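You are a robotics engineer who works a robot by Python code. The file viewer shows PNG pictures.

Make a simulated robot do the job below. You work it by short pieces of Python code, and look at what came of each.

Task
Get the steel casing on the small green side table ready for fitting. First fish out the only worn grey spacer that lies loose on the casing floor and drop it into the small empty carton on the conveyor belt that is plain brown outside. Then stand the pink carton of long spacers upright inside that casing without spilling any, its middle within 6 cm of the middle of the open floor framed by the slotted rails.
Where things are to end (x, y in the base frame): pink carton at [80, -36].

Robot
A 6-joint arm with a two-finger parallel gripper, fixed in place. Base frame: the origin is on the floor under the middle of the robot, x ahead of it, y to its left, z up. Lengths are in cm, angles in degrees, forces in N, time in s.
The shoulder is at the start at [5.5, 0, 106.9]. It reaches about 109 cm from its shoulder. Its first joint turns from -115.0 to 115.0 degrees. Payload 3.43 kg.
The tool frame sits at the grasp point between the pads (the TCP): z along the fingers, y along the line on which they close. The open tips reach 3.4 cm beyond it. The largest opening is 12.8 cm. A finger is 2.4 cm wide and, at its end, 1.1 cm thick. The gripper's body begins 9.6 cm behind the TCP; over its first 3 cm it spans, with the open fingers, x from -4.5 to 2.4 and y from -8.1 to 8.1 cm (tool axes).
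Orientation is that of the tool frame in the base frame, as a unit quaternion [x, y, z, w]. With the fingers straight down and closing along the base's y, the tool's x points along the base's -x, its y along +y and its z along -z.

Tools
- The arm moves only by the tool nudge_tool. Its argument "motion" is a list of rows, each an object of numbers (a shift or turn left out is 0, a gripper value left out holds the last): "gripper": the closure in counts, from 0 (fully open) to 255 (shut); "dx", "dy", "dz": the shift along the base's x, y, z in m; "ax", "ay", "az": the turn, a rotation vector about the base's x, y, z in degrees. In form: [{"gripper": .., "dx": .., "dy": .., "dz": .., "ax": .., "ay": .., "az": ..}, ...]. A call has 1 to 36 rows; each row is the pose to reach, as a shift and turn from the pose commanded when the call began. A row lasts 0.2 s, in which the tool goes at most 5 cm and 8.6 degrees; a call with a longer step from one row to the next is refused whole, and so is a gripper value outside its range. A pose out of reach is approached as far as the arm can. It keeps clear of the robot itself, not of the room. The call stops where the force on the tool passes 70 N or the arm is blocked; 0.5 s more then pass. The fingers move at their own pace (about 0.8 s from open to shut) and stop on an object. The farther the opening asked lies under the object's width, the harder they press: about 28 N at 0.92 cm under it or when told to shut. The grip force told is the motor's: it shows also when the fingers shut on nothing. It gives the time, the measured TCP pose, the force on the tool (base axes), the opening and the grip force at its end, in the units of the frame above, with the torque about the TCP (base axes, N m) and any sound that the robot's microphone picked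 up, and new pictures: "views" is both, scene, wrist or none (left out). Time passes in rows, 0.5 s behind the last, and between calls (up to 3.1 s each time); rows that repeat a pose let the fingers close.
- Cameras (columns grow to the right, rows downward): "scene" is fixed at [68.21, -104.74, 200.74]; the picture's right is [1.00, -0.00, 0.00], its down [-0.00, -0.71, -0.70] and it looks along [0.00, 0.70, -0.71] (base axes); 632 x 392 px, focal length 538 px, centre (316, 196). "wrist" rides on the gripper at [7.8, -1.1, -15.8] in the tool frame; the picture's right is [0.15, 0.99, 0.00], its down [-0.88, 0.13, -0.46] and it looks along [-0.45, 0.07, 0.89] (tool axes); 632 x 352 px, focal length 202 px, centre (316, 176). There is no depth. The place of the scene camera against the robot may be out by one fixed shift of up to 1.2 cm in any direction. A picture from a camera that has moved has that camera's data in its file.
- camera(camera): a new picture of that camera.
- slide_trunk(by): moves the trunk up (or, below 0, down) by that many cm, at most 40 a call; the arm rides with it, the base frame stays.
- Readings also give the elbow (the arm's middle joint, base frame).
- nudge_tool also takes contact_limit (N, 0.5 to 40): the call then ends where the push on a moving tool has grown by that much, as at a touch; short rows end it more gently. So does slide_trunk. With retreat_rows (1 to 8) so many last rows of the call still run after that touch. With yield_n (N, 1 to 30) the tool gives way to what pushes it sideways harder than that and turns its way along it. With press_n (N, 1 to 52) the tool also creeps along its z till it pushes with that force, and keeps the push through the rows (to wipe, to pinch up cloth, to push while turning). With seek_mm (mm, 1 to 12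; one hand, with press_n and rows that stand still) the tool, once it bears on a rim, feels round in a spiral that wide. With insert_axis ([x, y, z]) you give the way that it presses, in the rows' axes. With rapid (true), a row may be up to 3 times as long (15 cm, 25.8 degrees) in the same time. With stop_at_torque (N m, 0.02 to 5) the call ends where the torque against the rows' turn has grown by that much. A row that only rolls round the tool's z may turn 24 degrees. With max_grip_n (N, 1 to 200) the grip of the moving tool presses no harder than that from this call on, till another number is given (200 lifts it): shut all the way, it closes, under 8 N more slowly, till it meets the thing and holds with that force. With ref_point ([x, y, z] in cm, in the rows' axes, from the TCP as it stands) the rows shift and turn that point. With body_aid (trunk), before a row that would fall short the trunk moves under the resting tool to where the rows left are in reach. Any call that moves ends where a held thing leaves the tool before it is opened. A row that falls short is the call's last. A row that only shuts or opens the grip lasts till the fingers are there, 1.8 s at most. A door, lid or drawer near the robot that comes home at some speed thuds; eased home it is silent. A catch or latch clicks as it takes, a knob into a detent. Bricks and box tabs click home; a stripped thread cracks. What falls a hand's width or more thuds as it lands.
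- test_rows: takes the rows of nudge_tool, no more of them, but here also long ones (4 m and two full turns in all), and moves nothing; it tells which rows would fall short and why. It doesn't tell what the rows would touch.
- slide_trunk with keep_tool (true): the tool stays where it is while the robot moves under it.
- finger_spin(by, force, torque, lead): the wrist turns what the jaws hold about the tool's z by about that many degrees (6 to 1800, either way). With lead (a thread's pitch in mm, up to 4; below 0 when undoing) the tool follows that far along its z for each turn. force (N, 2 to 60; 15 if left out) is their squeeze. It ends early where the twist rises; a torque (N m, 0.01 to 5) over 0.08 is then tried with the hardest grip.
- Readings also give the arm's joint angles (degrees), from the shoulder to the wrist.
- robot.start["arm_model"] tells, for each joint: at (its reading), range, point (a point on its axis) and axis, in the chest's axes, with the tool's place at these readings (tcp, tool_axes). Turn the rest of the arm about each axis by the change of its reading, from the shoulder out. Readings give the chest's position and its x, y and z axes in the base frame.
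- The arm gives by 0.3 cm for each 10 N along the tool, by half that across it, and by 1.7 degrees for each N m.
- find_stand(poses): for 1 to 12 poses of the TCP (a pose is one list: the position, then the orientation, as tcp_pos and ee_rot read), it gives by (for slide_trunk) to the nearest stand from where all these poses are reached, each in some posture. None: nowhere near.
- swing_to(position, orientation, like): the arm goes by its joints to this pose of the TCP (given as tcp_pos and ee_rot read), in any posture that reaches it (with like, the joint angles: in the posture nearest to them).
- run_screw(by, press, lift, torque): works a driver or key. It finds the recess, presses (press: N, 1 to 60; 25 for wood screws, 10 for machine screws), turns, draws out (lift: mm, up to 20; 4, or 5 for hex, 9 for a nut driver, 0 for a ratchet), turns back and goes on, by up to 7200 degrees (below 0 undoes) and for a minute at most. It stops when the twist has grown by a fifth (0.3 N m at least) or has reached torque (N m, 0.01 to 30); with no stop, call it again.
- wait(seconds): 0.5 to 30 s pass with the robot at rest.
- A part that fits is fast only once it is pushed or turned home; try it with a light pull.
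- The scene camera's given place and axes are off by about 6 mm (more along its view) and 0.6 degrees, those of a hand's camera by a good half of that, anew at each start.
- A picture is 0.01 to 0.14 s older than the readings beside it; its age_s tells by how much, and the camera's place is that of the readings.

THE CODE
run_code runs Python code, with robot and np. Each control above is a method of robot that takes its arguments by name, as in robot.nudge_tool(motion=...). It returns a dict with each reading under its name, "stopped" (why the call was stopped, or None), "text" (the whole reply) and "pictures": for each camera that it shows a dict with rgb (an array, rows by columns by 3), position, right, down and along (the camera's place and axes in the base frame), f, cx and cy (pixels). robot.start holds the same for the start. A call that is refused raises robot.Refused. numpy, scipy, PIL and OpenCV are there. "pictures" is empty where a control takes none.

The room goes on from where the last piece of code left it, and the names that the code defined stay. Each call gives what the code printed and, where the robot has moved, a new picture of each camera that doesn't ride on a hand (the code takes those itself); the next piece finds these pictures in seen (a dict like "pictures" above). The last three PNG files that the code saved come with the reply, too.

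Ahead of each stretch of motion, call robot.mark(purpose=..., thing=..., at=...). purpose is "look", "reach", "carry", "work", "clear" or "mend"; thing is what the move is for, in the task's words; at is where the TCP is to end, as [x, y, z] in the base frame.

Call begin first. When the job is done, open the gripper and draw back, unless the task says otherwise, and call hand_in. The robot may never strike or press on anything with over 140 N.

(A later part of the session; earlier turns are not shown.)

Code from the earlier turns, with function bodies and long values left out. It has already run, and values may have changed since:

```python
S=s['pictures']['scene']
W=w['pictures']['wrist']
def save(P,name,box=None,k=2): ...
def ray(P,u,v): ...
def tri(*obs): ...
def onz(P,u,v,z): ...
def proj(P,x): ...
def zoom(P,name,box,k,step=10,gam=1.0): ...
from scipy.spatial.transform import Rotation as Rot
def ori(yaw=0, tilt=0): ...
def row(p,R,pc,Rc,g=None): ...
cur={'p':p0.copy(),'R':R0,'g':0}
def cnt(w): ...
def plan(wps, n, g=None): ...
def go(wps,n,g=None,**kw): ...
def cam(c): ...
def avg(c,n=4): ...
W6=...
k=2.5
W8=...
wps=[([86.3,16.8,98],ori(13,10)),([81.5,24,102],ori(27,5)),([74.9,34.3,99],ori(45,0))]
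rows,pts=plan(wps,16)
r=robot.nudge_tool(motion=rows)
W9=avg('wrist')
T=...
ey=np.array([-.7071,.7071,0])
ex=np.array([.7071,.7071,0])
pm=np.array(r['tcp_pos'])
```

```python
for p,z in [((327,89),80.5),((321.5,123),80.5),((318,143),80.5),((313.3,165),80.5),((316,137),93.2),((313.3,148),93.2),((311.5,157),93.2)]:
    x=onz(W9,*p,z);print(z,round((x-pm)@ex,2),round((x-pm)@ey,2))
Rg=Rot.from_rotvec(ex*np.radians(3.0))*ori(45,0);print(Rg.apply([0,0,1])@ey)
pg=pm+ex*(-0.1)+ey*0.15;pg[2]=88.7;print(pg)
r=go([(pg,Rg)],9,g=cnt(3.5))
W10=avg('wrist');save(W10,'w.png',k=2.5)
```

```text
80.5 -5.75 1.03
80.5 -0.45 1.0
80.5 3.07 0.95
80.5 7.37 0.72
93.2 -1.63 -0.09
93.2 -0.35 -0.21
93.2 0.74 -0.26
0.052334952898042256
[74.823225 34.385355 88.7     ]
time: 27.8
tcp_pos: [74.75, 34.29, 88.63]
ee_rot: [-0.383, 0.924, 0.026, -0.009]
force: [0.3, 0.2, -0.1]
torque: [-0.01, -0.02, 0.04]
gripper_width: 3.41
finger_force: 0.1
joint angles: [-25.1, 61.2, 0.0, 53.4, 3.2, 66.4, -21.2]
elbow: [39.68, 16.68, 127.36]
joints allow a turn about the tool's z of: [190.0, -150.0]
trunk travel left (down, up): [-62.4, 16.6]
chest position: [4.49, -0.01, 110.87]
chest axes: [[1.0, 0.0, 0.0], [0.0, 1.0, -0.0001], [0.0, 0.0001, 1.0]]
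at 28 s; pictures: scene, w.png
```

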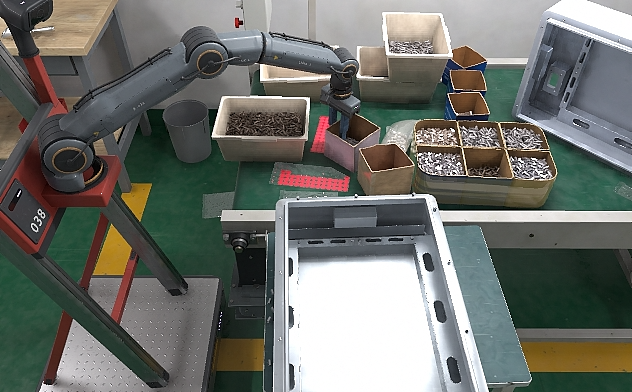

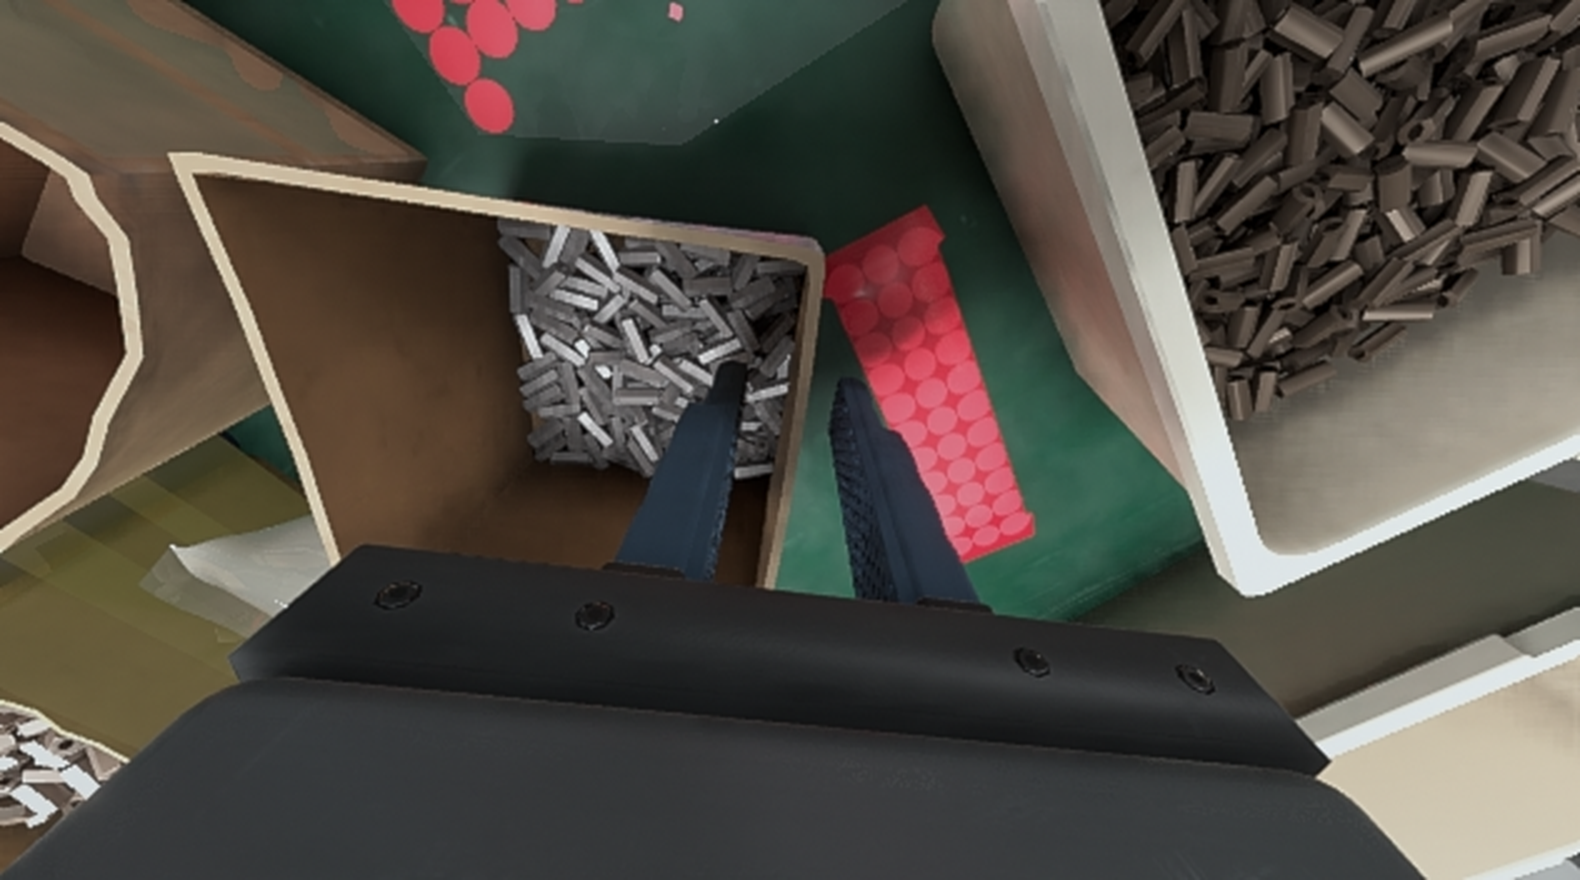

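```python
r=robot.nudge_tool(motion=[dict(gripper=g) for g in (205,222,238,255,255)],max_grip_n=200);print(r['text']);cur['g']=255
W11=avg('wrist');save(W11,'w.png',k=2.5)
```

```text
time: 29.1
tcp_pos: [74.75, 34.33, 88.58]
ee_rot: [-0.383, 0.923, 0.031, -0.012]
force: [-0.1, -1.2, 0.4]
mean force: [-0.24, -0.09, 0.31]
torque: [0.32, 0.3, 0.01]
gripper_width: 0.33
finger_force: 28.2
joint angles: [-24.9, 61.5, 0.0, 52.9, 3.9, 66.8, -21.7]
elbow: [39.66, 16.23, 127.46]
joints allow a turn about the tool's z of: [190.0, -150.0]
trunk travel left (down, up): [-62.4, 16.6]
chest position: [4.49, -0.01, 110.87]
chest axes: [[1.0, 0.0001, -0.0001], [-0.0001, 1.0, -0.0001], [0.0001, 0.0001, 1.0]]
at 29 s; pictures: scene, w.png
```

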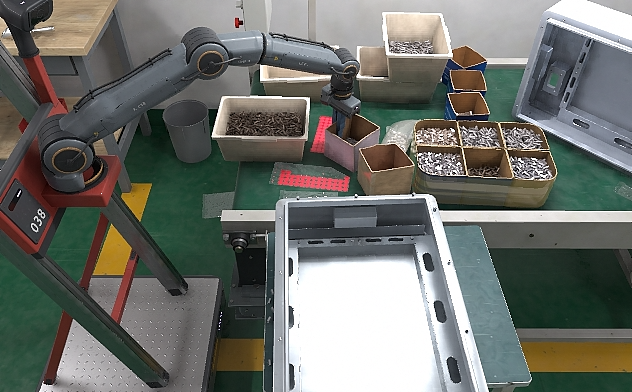

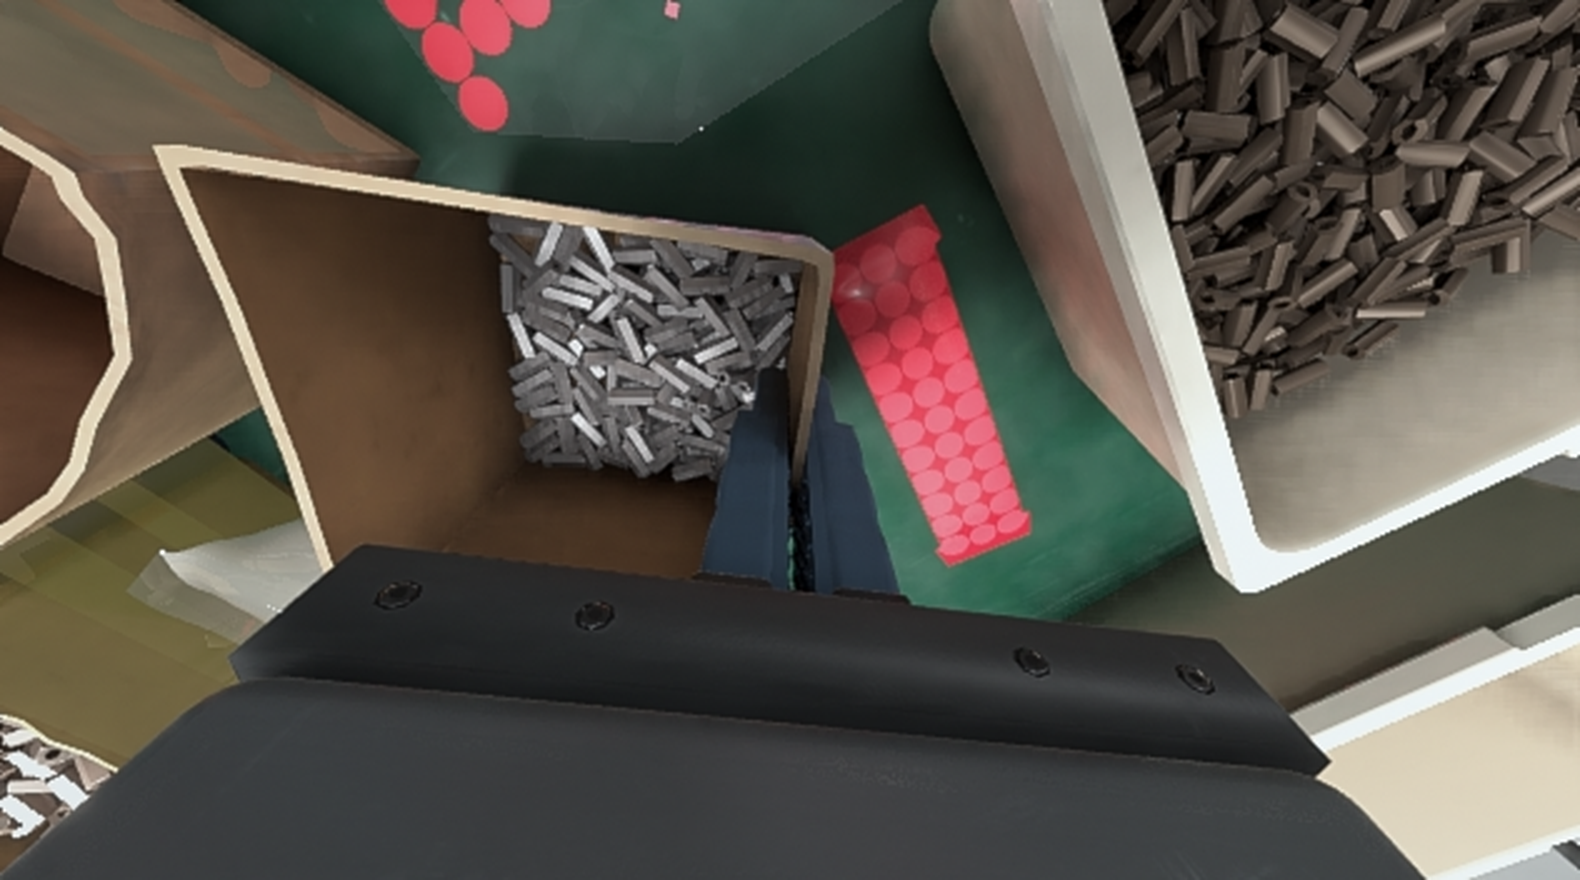

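```python
robot.mark(purpose='carry',thing='pink carton of long spacers',at=[75.7,-31.8,93.5])
r=go([(pg+np.array([-0.4,0,6.0]),Rg)],7)
W12=avg('wrist');save(W12,'w.png',k=2.5)
```

```text
time: 31.0
tcp_pos: [74.48, 34.57, 94.67]
ee_rot: [-0.383, 0.923, 0.025, -0.009]
force: [0.3, 0.3, -5.9]
torque: [0.2, 0.26, 0.02]
gripper_width: 0.33
finger_force: 27.4
joint angles: [-25.3, 57.0, 0.0, 53.0, 3.2, 70.9, -20.7]
elbow: [38.21, 15.89, 130.36]
joints allow a turn about the tool's z of: [190.0, -150.0]
trunk travel left (down, up): [-62.4, 16.6]
chest position: [4.51, 0.0, 110.87]
chest axes: [[1.0, 0.0, -0.0002], [0.0, 1.0, -0.0002], [0.0002, 0.0002, 1.0]]
at 31 s; pictures: scene, w.png
```

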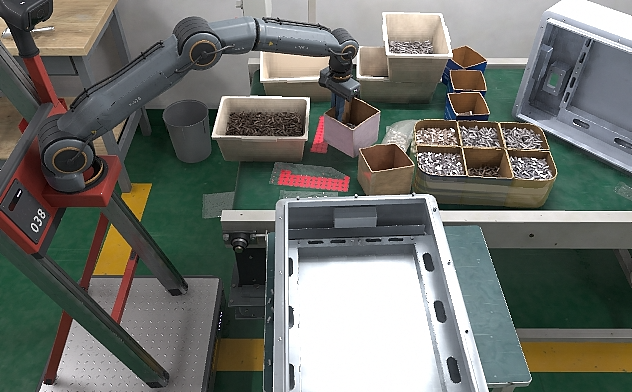

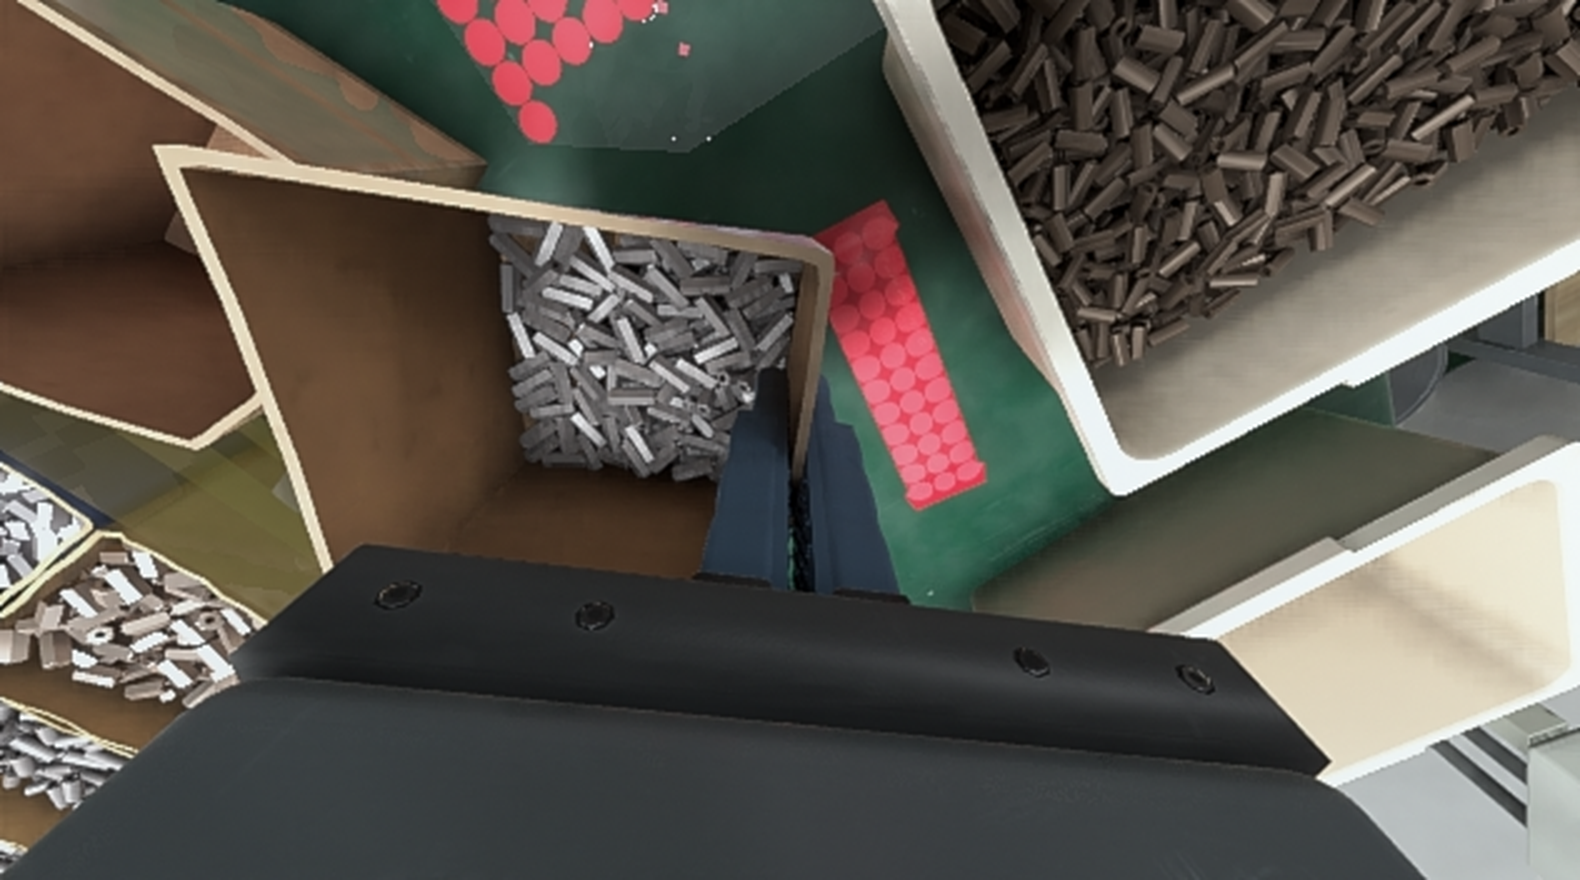

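```python
# tilt that the carton took on closing (about its bottom edge under the fingers)
N0=onz(W10,175/k,160/k,93.3);piv=pm+ey*1.0;piv[2]=80.2
for a in (0,0.5,1,1.5,2): print(a,proj(W11,piv+Rot.from_rotvec(-ex*np.radians(a)).apply(N0-piv))*k)
Rp=Rot.from_rotvec(ex*np.radians(4.8))*ori(45,0)
wps=[([73.2,33.5,105],Rg),([72.8,22,114],Rp),([73.5,8,115.3],Rp),([74.3,-17,115],Rp),([75.2,-29.5,107],Rp),([75.55,-32.1,95.3],Rp)]
rows,pts=plan(wps,36);print(pts.round(1).tolist())
r=go(wps,36)
if r:
    W13=avg('wrist');save(W13,'w.png',k=2.5)
```

```text
0 [169.   153.25]
0.5 [170.   154.25]
1 [171.   155.25]
1.5 [172.25 156.  ]
2 [173.5 157. ]
[[74.4, 34.4, 94.9], [74.3, 34.4, 95.5], [74.2, 34.4, 96.5], [74.0, 34.3, 97.8], [73.8, 34.2, 99.4], [73.6, 34.0, 101.2], [73.3, 33.8, 103.2], [73.2, 33.5, 105.2], [73.1, 32.4, 107.3], [73.0, 30.4, 109.6], [72.9, 27.5, 111.7], [72.8, 24.1, 113.4], [72.8, 20.9, 114.2], [73.0, 17.4, 114.7], [73.2, 13.5, 115.1], [73.4, 9.5, 115.3], [73.6, 5.6, 115.3], [73.7, 1.5, 115.3], [73.8, -2.6, 115.3], [73.9, -6.6, 115.2], [74.1, -10.5, 115.1], [74.2, -14.2, 115.1], [74.3, -17.5, 115.0], [74.5, -21.0, 114.0], [74.8, -24.3, 112.2], [75.0, -27.1, 110.1], [75.1, -28.9, 108.0], [75.3, -30.0, 106.0], [75.3, -30.7, 104.0], [75.4, -31.3, 102.0], [75.5, -31.7, 100.1], [75.5, -31.9, 98.4], [75.5, -32.0, 97.1], [75.5, -32.1, 96.1], [75.5, -32.1, 95.5], [75.6, -32.1, 95.3]]
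time: 38.6
tcp_pos: [75.36, -32.01, 95.21]
ee_rot: [-0.381, 0.924, 0.038, -0.015]
force: [-0.4, -0.1, -6.9]
torque: [0.22, 0.25, 0.01]
gripper_width: 0.33
finger_force: 28.2
joint angles: [24.8, 59.8, 0.0, 46.9, 1.8, 77.6, -70.1]
elbow: [39.05, -16.28, 128.83]
joints allow a turn about the tool's z of: [240.0, -100.0]
trunk travel left (down, up): [-62.4, 16.6]
chest position: [4.52, -0.04, 110.87]
chest axes: [[1.0, 0.0, -0.0003], [0.0, 1.0, 0.0002], [0.0003, -0.0002, 1.0]]
at 39 s; pictures: scene, w.png
```

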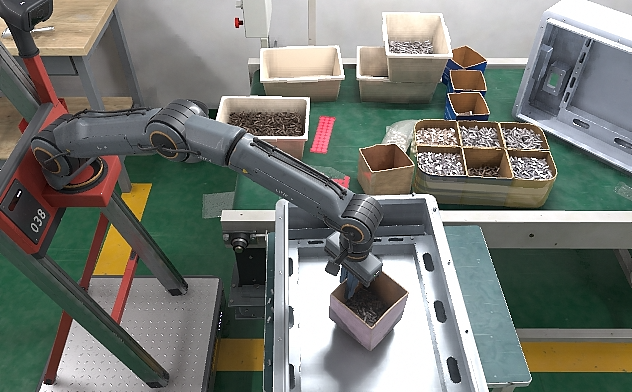

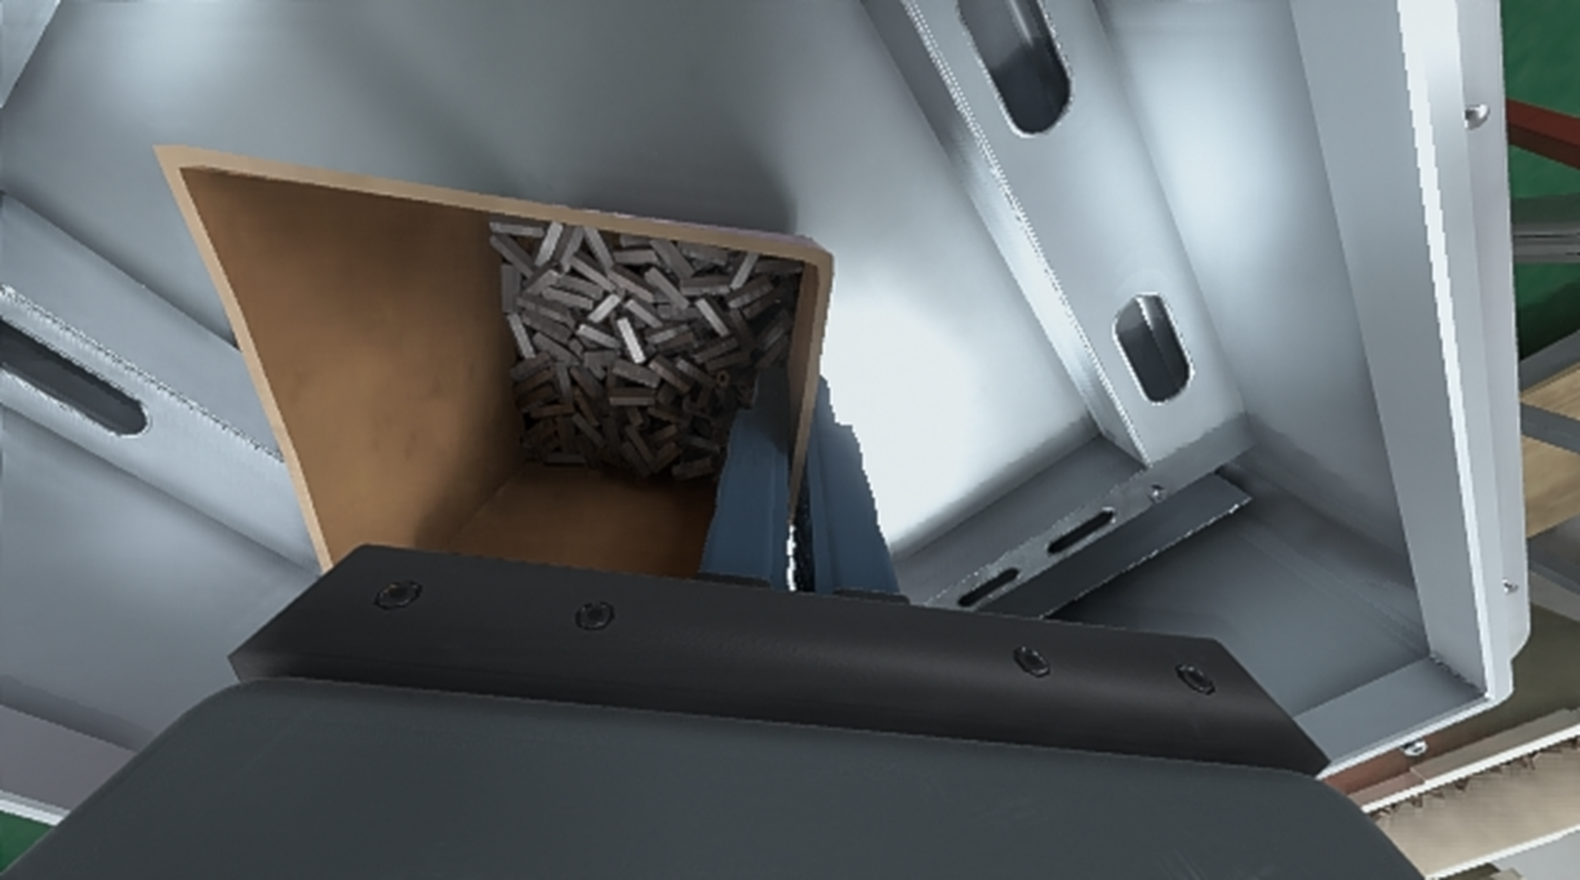

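```python
zs=[-0.4,-0.8,-1.1]+list(np.arange(-1.3,-2.9,-0.15))
r=robot.nudge_tool(motion=[dict(dz=z/100) for z in zs],contact_limit=6);print(r['text'])
```

```text
time: 41.8
tcp_pos: [75.47, -32.02, 93.01]
ee_rot: [-0.381, 0.924, 0.038, -0.015]
force: [-0.3, 0.0, -6.0]
torque: [0.25, 0.23, -0.03]
gripper_width: 0.33
finger_force: 28.0
joint angles: [24.8, 60.8, 0.0, 48.0, 1.8, 75.5, -70.2]
elbow: [39.5, -16.17, 127.83]
joints allow a turn about the tool's z of: [240.0, -100.0]
trunk travel left (down, up): [-62.4, 16.6]
chest position: [4.51, -0.04, 110.87]
chest axes: [[1.0, 0.0, -0.0002], [0.0, 1.0, 0.0001], [0.0002, -0.0001, 1.0]]
stopped in row 14: the force on the tool changed by as much as was asked; the commanded pose now lies on the row's line, as far along as the tool got
at 42 s; pictures: scene
```

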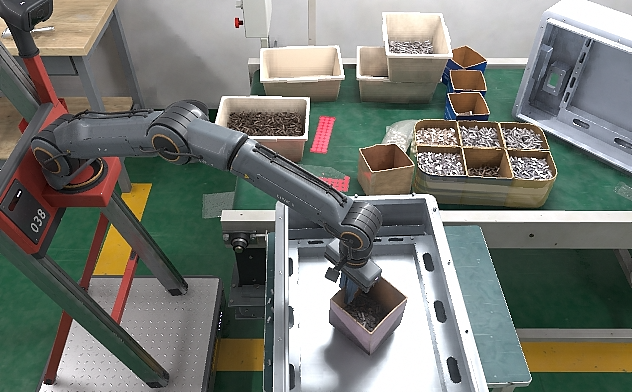

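```python
r=robot.nudge_tool(motion=[dict(dz=-0.0012),dict(dz=-0.0024)]);print(r['text'])
```

```text
time: 42.6
tcp_pos: [75.6, -32.03, 93.0]
ee_rot: [-0.382, 0.923, 0.038, -0.015]
force: [-1.1, -0.9, -1.1]
torque: [0.32, 0.15, -0.02]
gripper_width: 0.33
finger_force: 28.0
joint angles: [24.9, 61.2, 0.0, 47.3, 1.8, 75.9, -70.2]
elbow: [39.67, -16.62, 127.27]
joints allow a turn about the tool's z of: [240.0, -100.0]
trunk travel left (down, up): [-62.4, 16.6]
chest position: [4.5, -0.03, 110.88]
chest axes: [[1.0, 0.0, -0.0001], [0.0, 1.0, 0.0001], [0.0001, -0.0001, 1.0]]
at 43 s; pictures: scene
```

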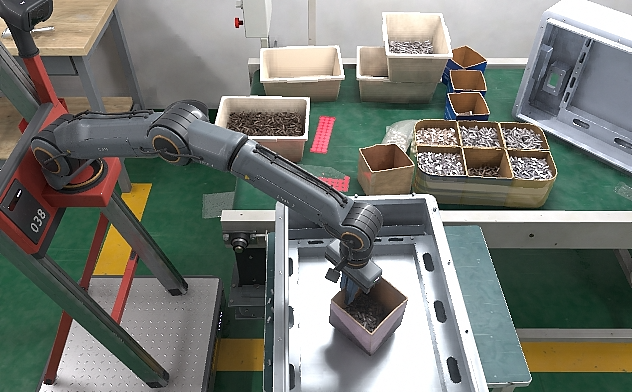

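```python
robot.mark(purpose='clear',thing='pink carton of long spacers',at=[70,-27,116])
r=robot.nudge_tool(motion=[dict(gripper=g) for g in (240,222,200,cnt(4))]);print(r['text'])
cur.update(p=np.array(r['tcp_pos']),R=Rot.from_quat(r['ee_rot']),g=cnt(4))
if r['gripper_width']>3.5 and np.linalg.norm(r['force'])<3:
    p=cur['p']
    wps=[([p[0]+0.2,p[1]-0.2,104],cur['R']),([70,-27,116],ori(45,0))]
    rows,pts=plan(wps,14)
    for rw,q in zip(rows,pts): rw['gripper']=float(cnt(4)*(1-np.clip((q[2]-106)/9.9,0,1)))
    t=robot.test_rows(motion=rows)['text'];print(t)
    if 'every row' in t:
        r=robot.nudge_tool(motion=rows);print(r['text'])
W14=avg('wrist');S14=avg('scene');save(W14,'w.png',k=2.5);zoom(S14,'a.png',(260,100,480,392),4,20)
```

```text
time: 45.0
tcp_pos: [75.5, -32.09, 93.06]
ee_rot: [-0.381, 0.924, 0.039, -0.015]
force: [0.3, -0.8, 0.0]
mean force: [-0.3, 0.26, -0.79]
torque: [-0.01, -0.01, -0.02]
gripper_width: 3.98
finger_force: 0.1
joint angles: [24.9, 61.1, 0.0, 47.6, 1.8, 75.7, -70.3]
elbow: [39.55, -16.2, 127.8]
joints allow a turn about the tool's z of: [240.0, -100.0]
trunk travel left (down, up): [-62.4, 16.6]
chest position: [4.49, -0.03, 110.87]
chest axes: [[1.0, 0.0, -0.0001], [0.0, 1.0, 0.0001], [0.0001, -0.0001, 1.0]]
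every row is in reach
time: 48.2
tcp_pos: [70.05, -26.83, 115.63]
ee_rot: [-0.383, 0.924, 0.002, -0.002]
force: [0.8, -0.1, -0.1]
torque: [0.0, 0.01, 0.01]
gripper_width: 12.69
finger_force: 0.0
joint angles: [22.3, 37.5, 0.0, 59.5, 0.1, 83.4, -67.4]
elbow: [31.06, -10.67, 141.6]
joints allow a turn about the tool's z of: [240.0, -100.0]
trunk travel left (down, up): [-62.4, 16.6]
chest position: [4.5, -0.03, 110.87]
chest axes: [[1.0, 0.0, -0.0001], [0.0, 1.0, 0.0001], [0.0001, -0.0001, 1.0]]
at 48 s; pictures: scene, w.png, a.png
```

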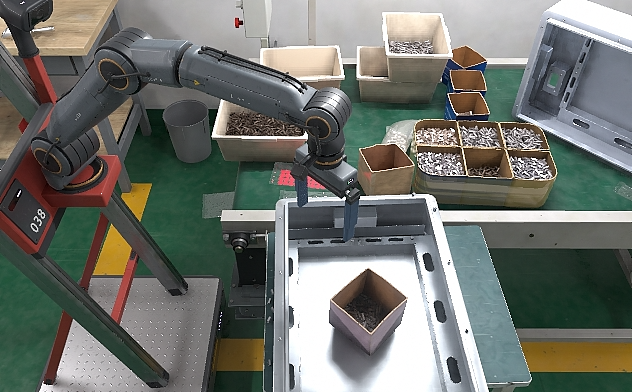

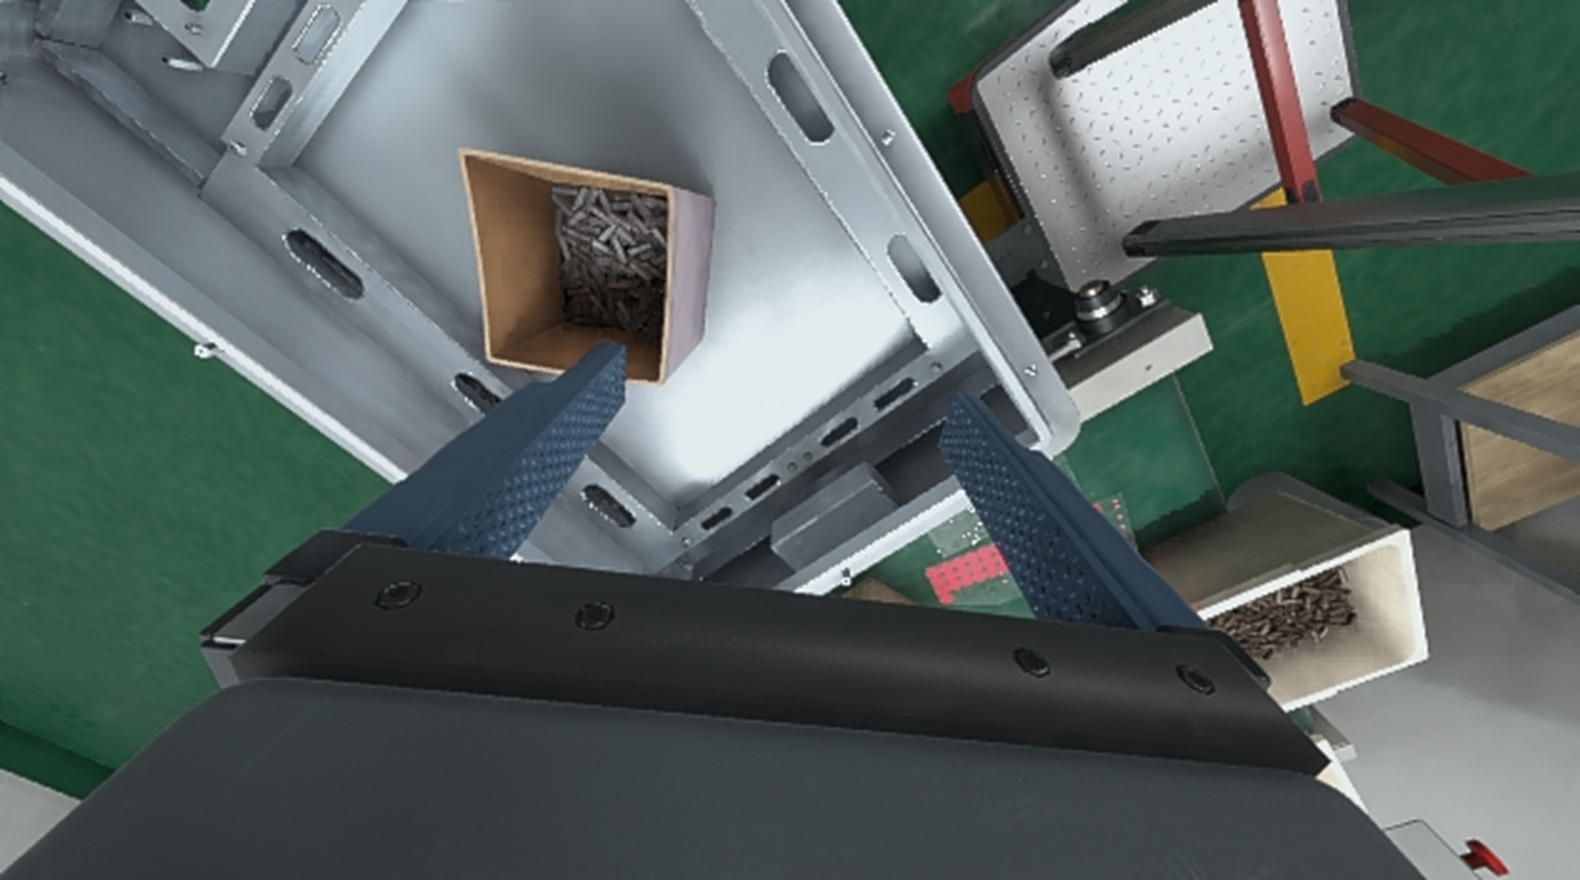

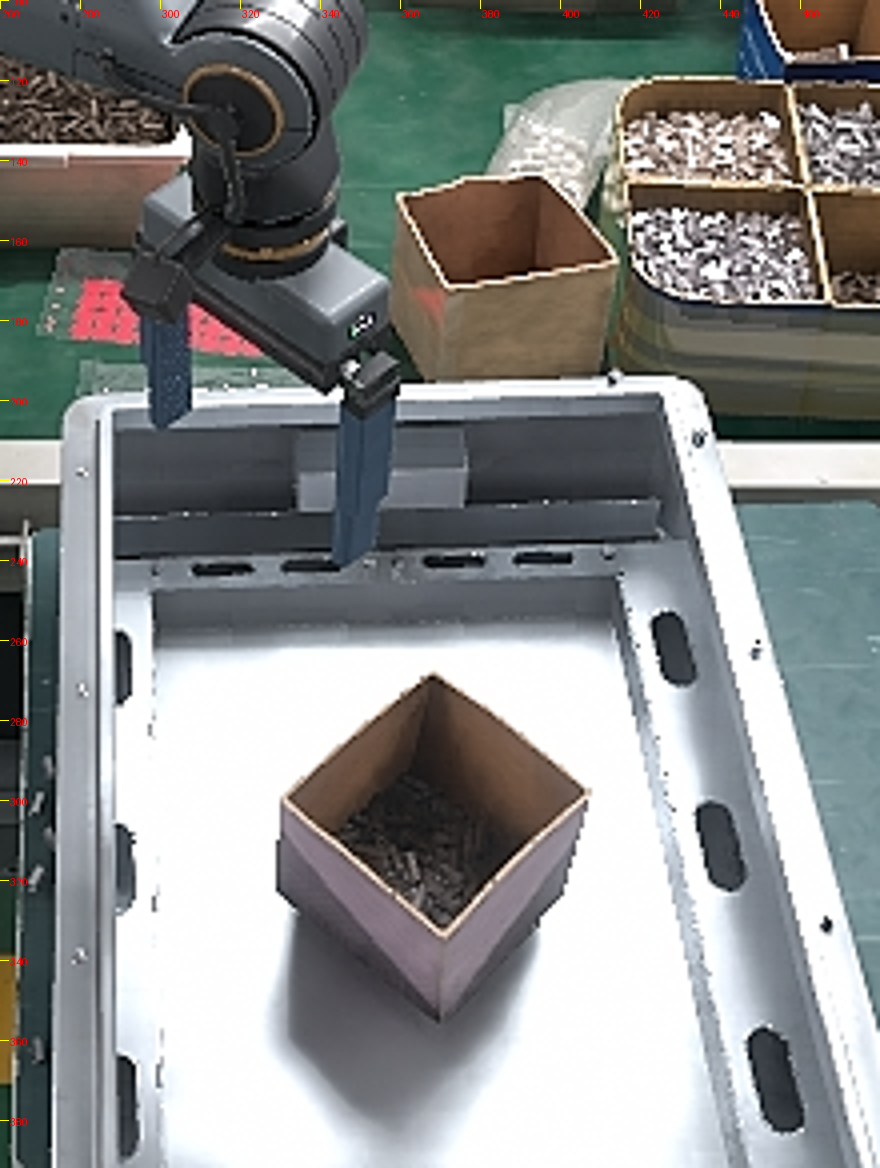

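```python
C=[tri((S14,260+s[0]/4,100+s[1]/4),(W14,w[0]/k,w[1]/k))[0] for s,w in [((283,799),(673,187)),((433,675),(661,382)),((589,792),(488,358)),((442,935),(462,151))]]
print(C,np.mean(C,0))
a=onz(W14,292/k,166/k,85.05);b=onz(W14,900/k,322/k,85.05);print('floor corners',a,b,(a+b)/2)
```

```text
[array([ 71.2 , -36.86,  98.22]), array([ 80.26, -28.2 ,  97.86]), array([ 88.46, -36.51,  98.03]), array([ 79.59, -45.36,  98.06])] [ 79.8775 -36.7325  98.0425]
floor corners [ 96.49 -57.6   85.05] [ 63.81 -17.8   85.05] [ 80.15 -37.7   85.05]
at 48 s; pictures: none, as the robot has not moved
```

Request:
hand_in()

```text
Handed in.
```

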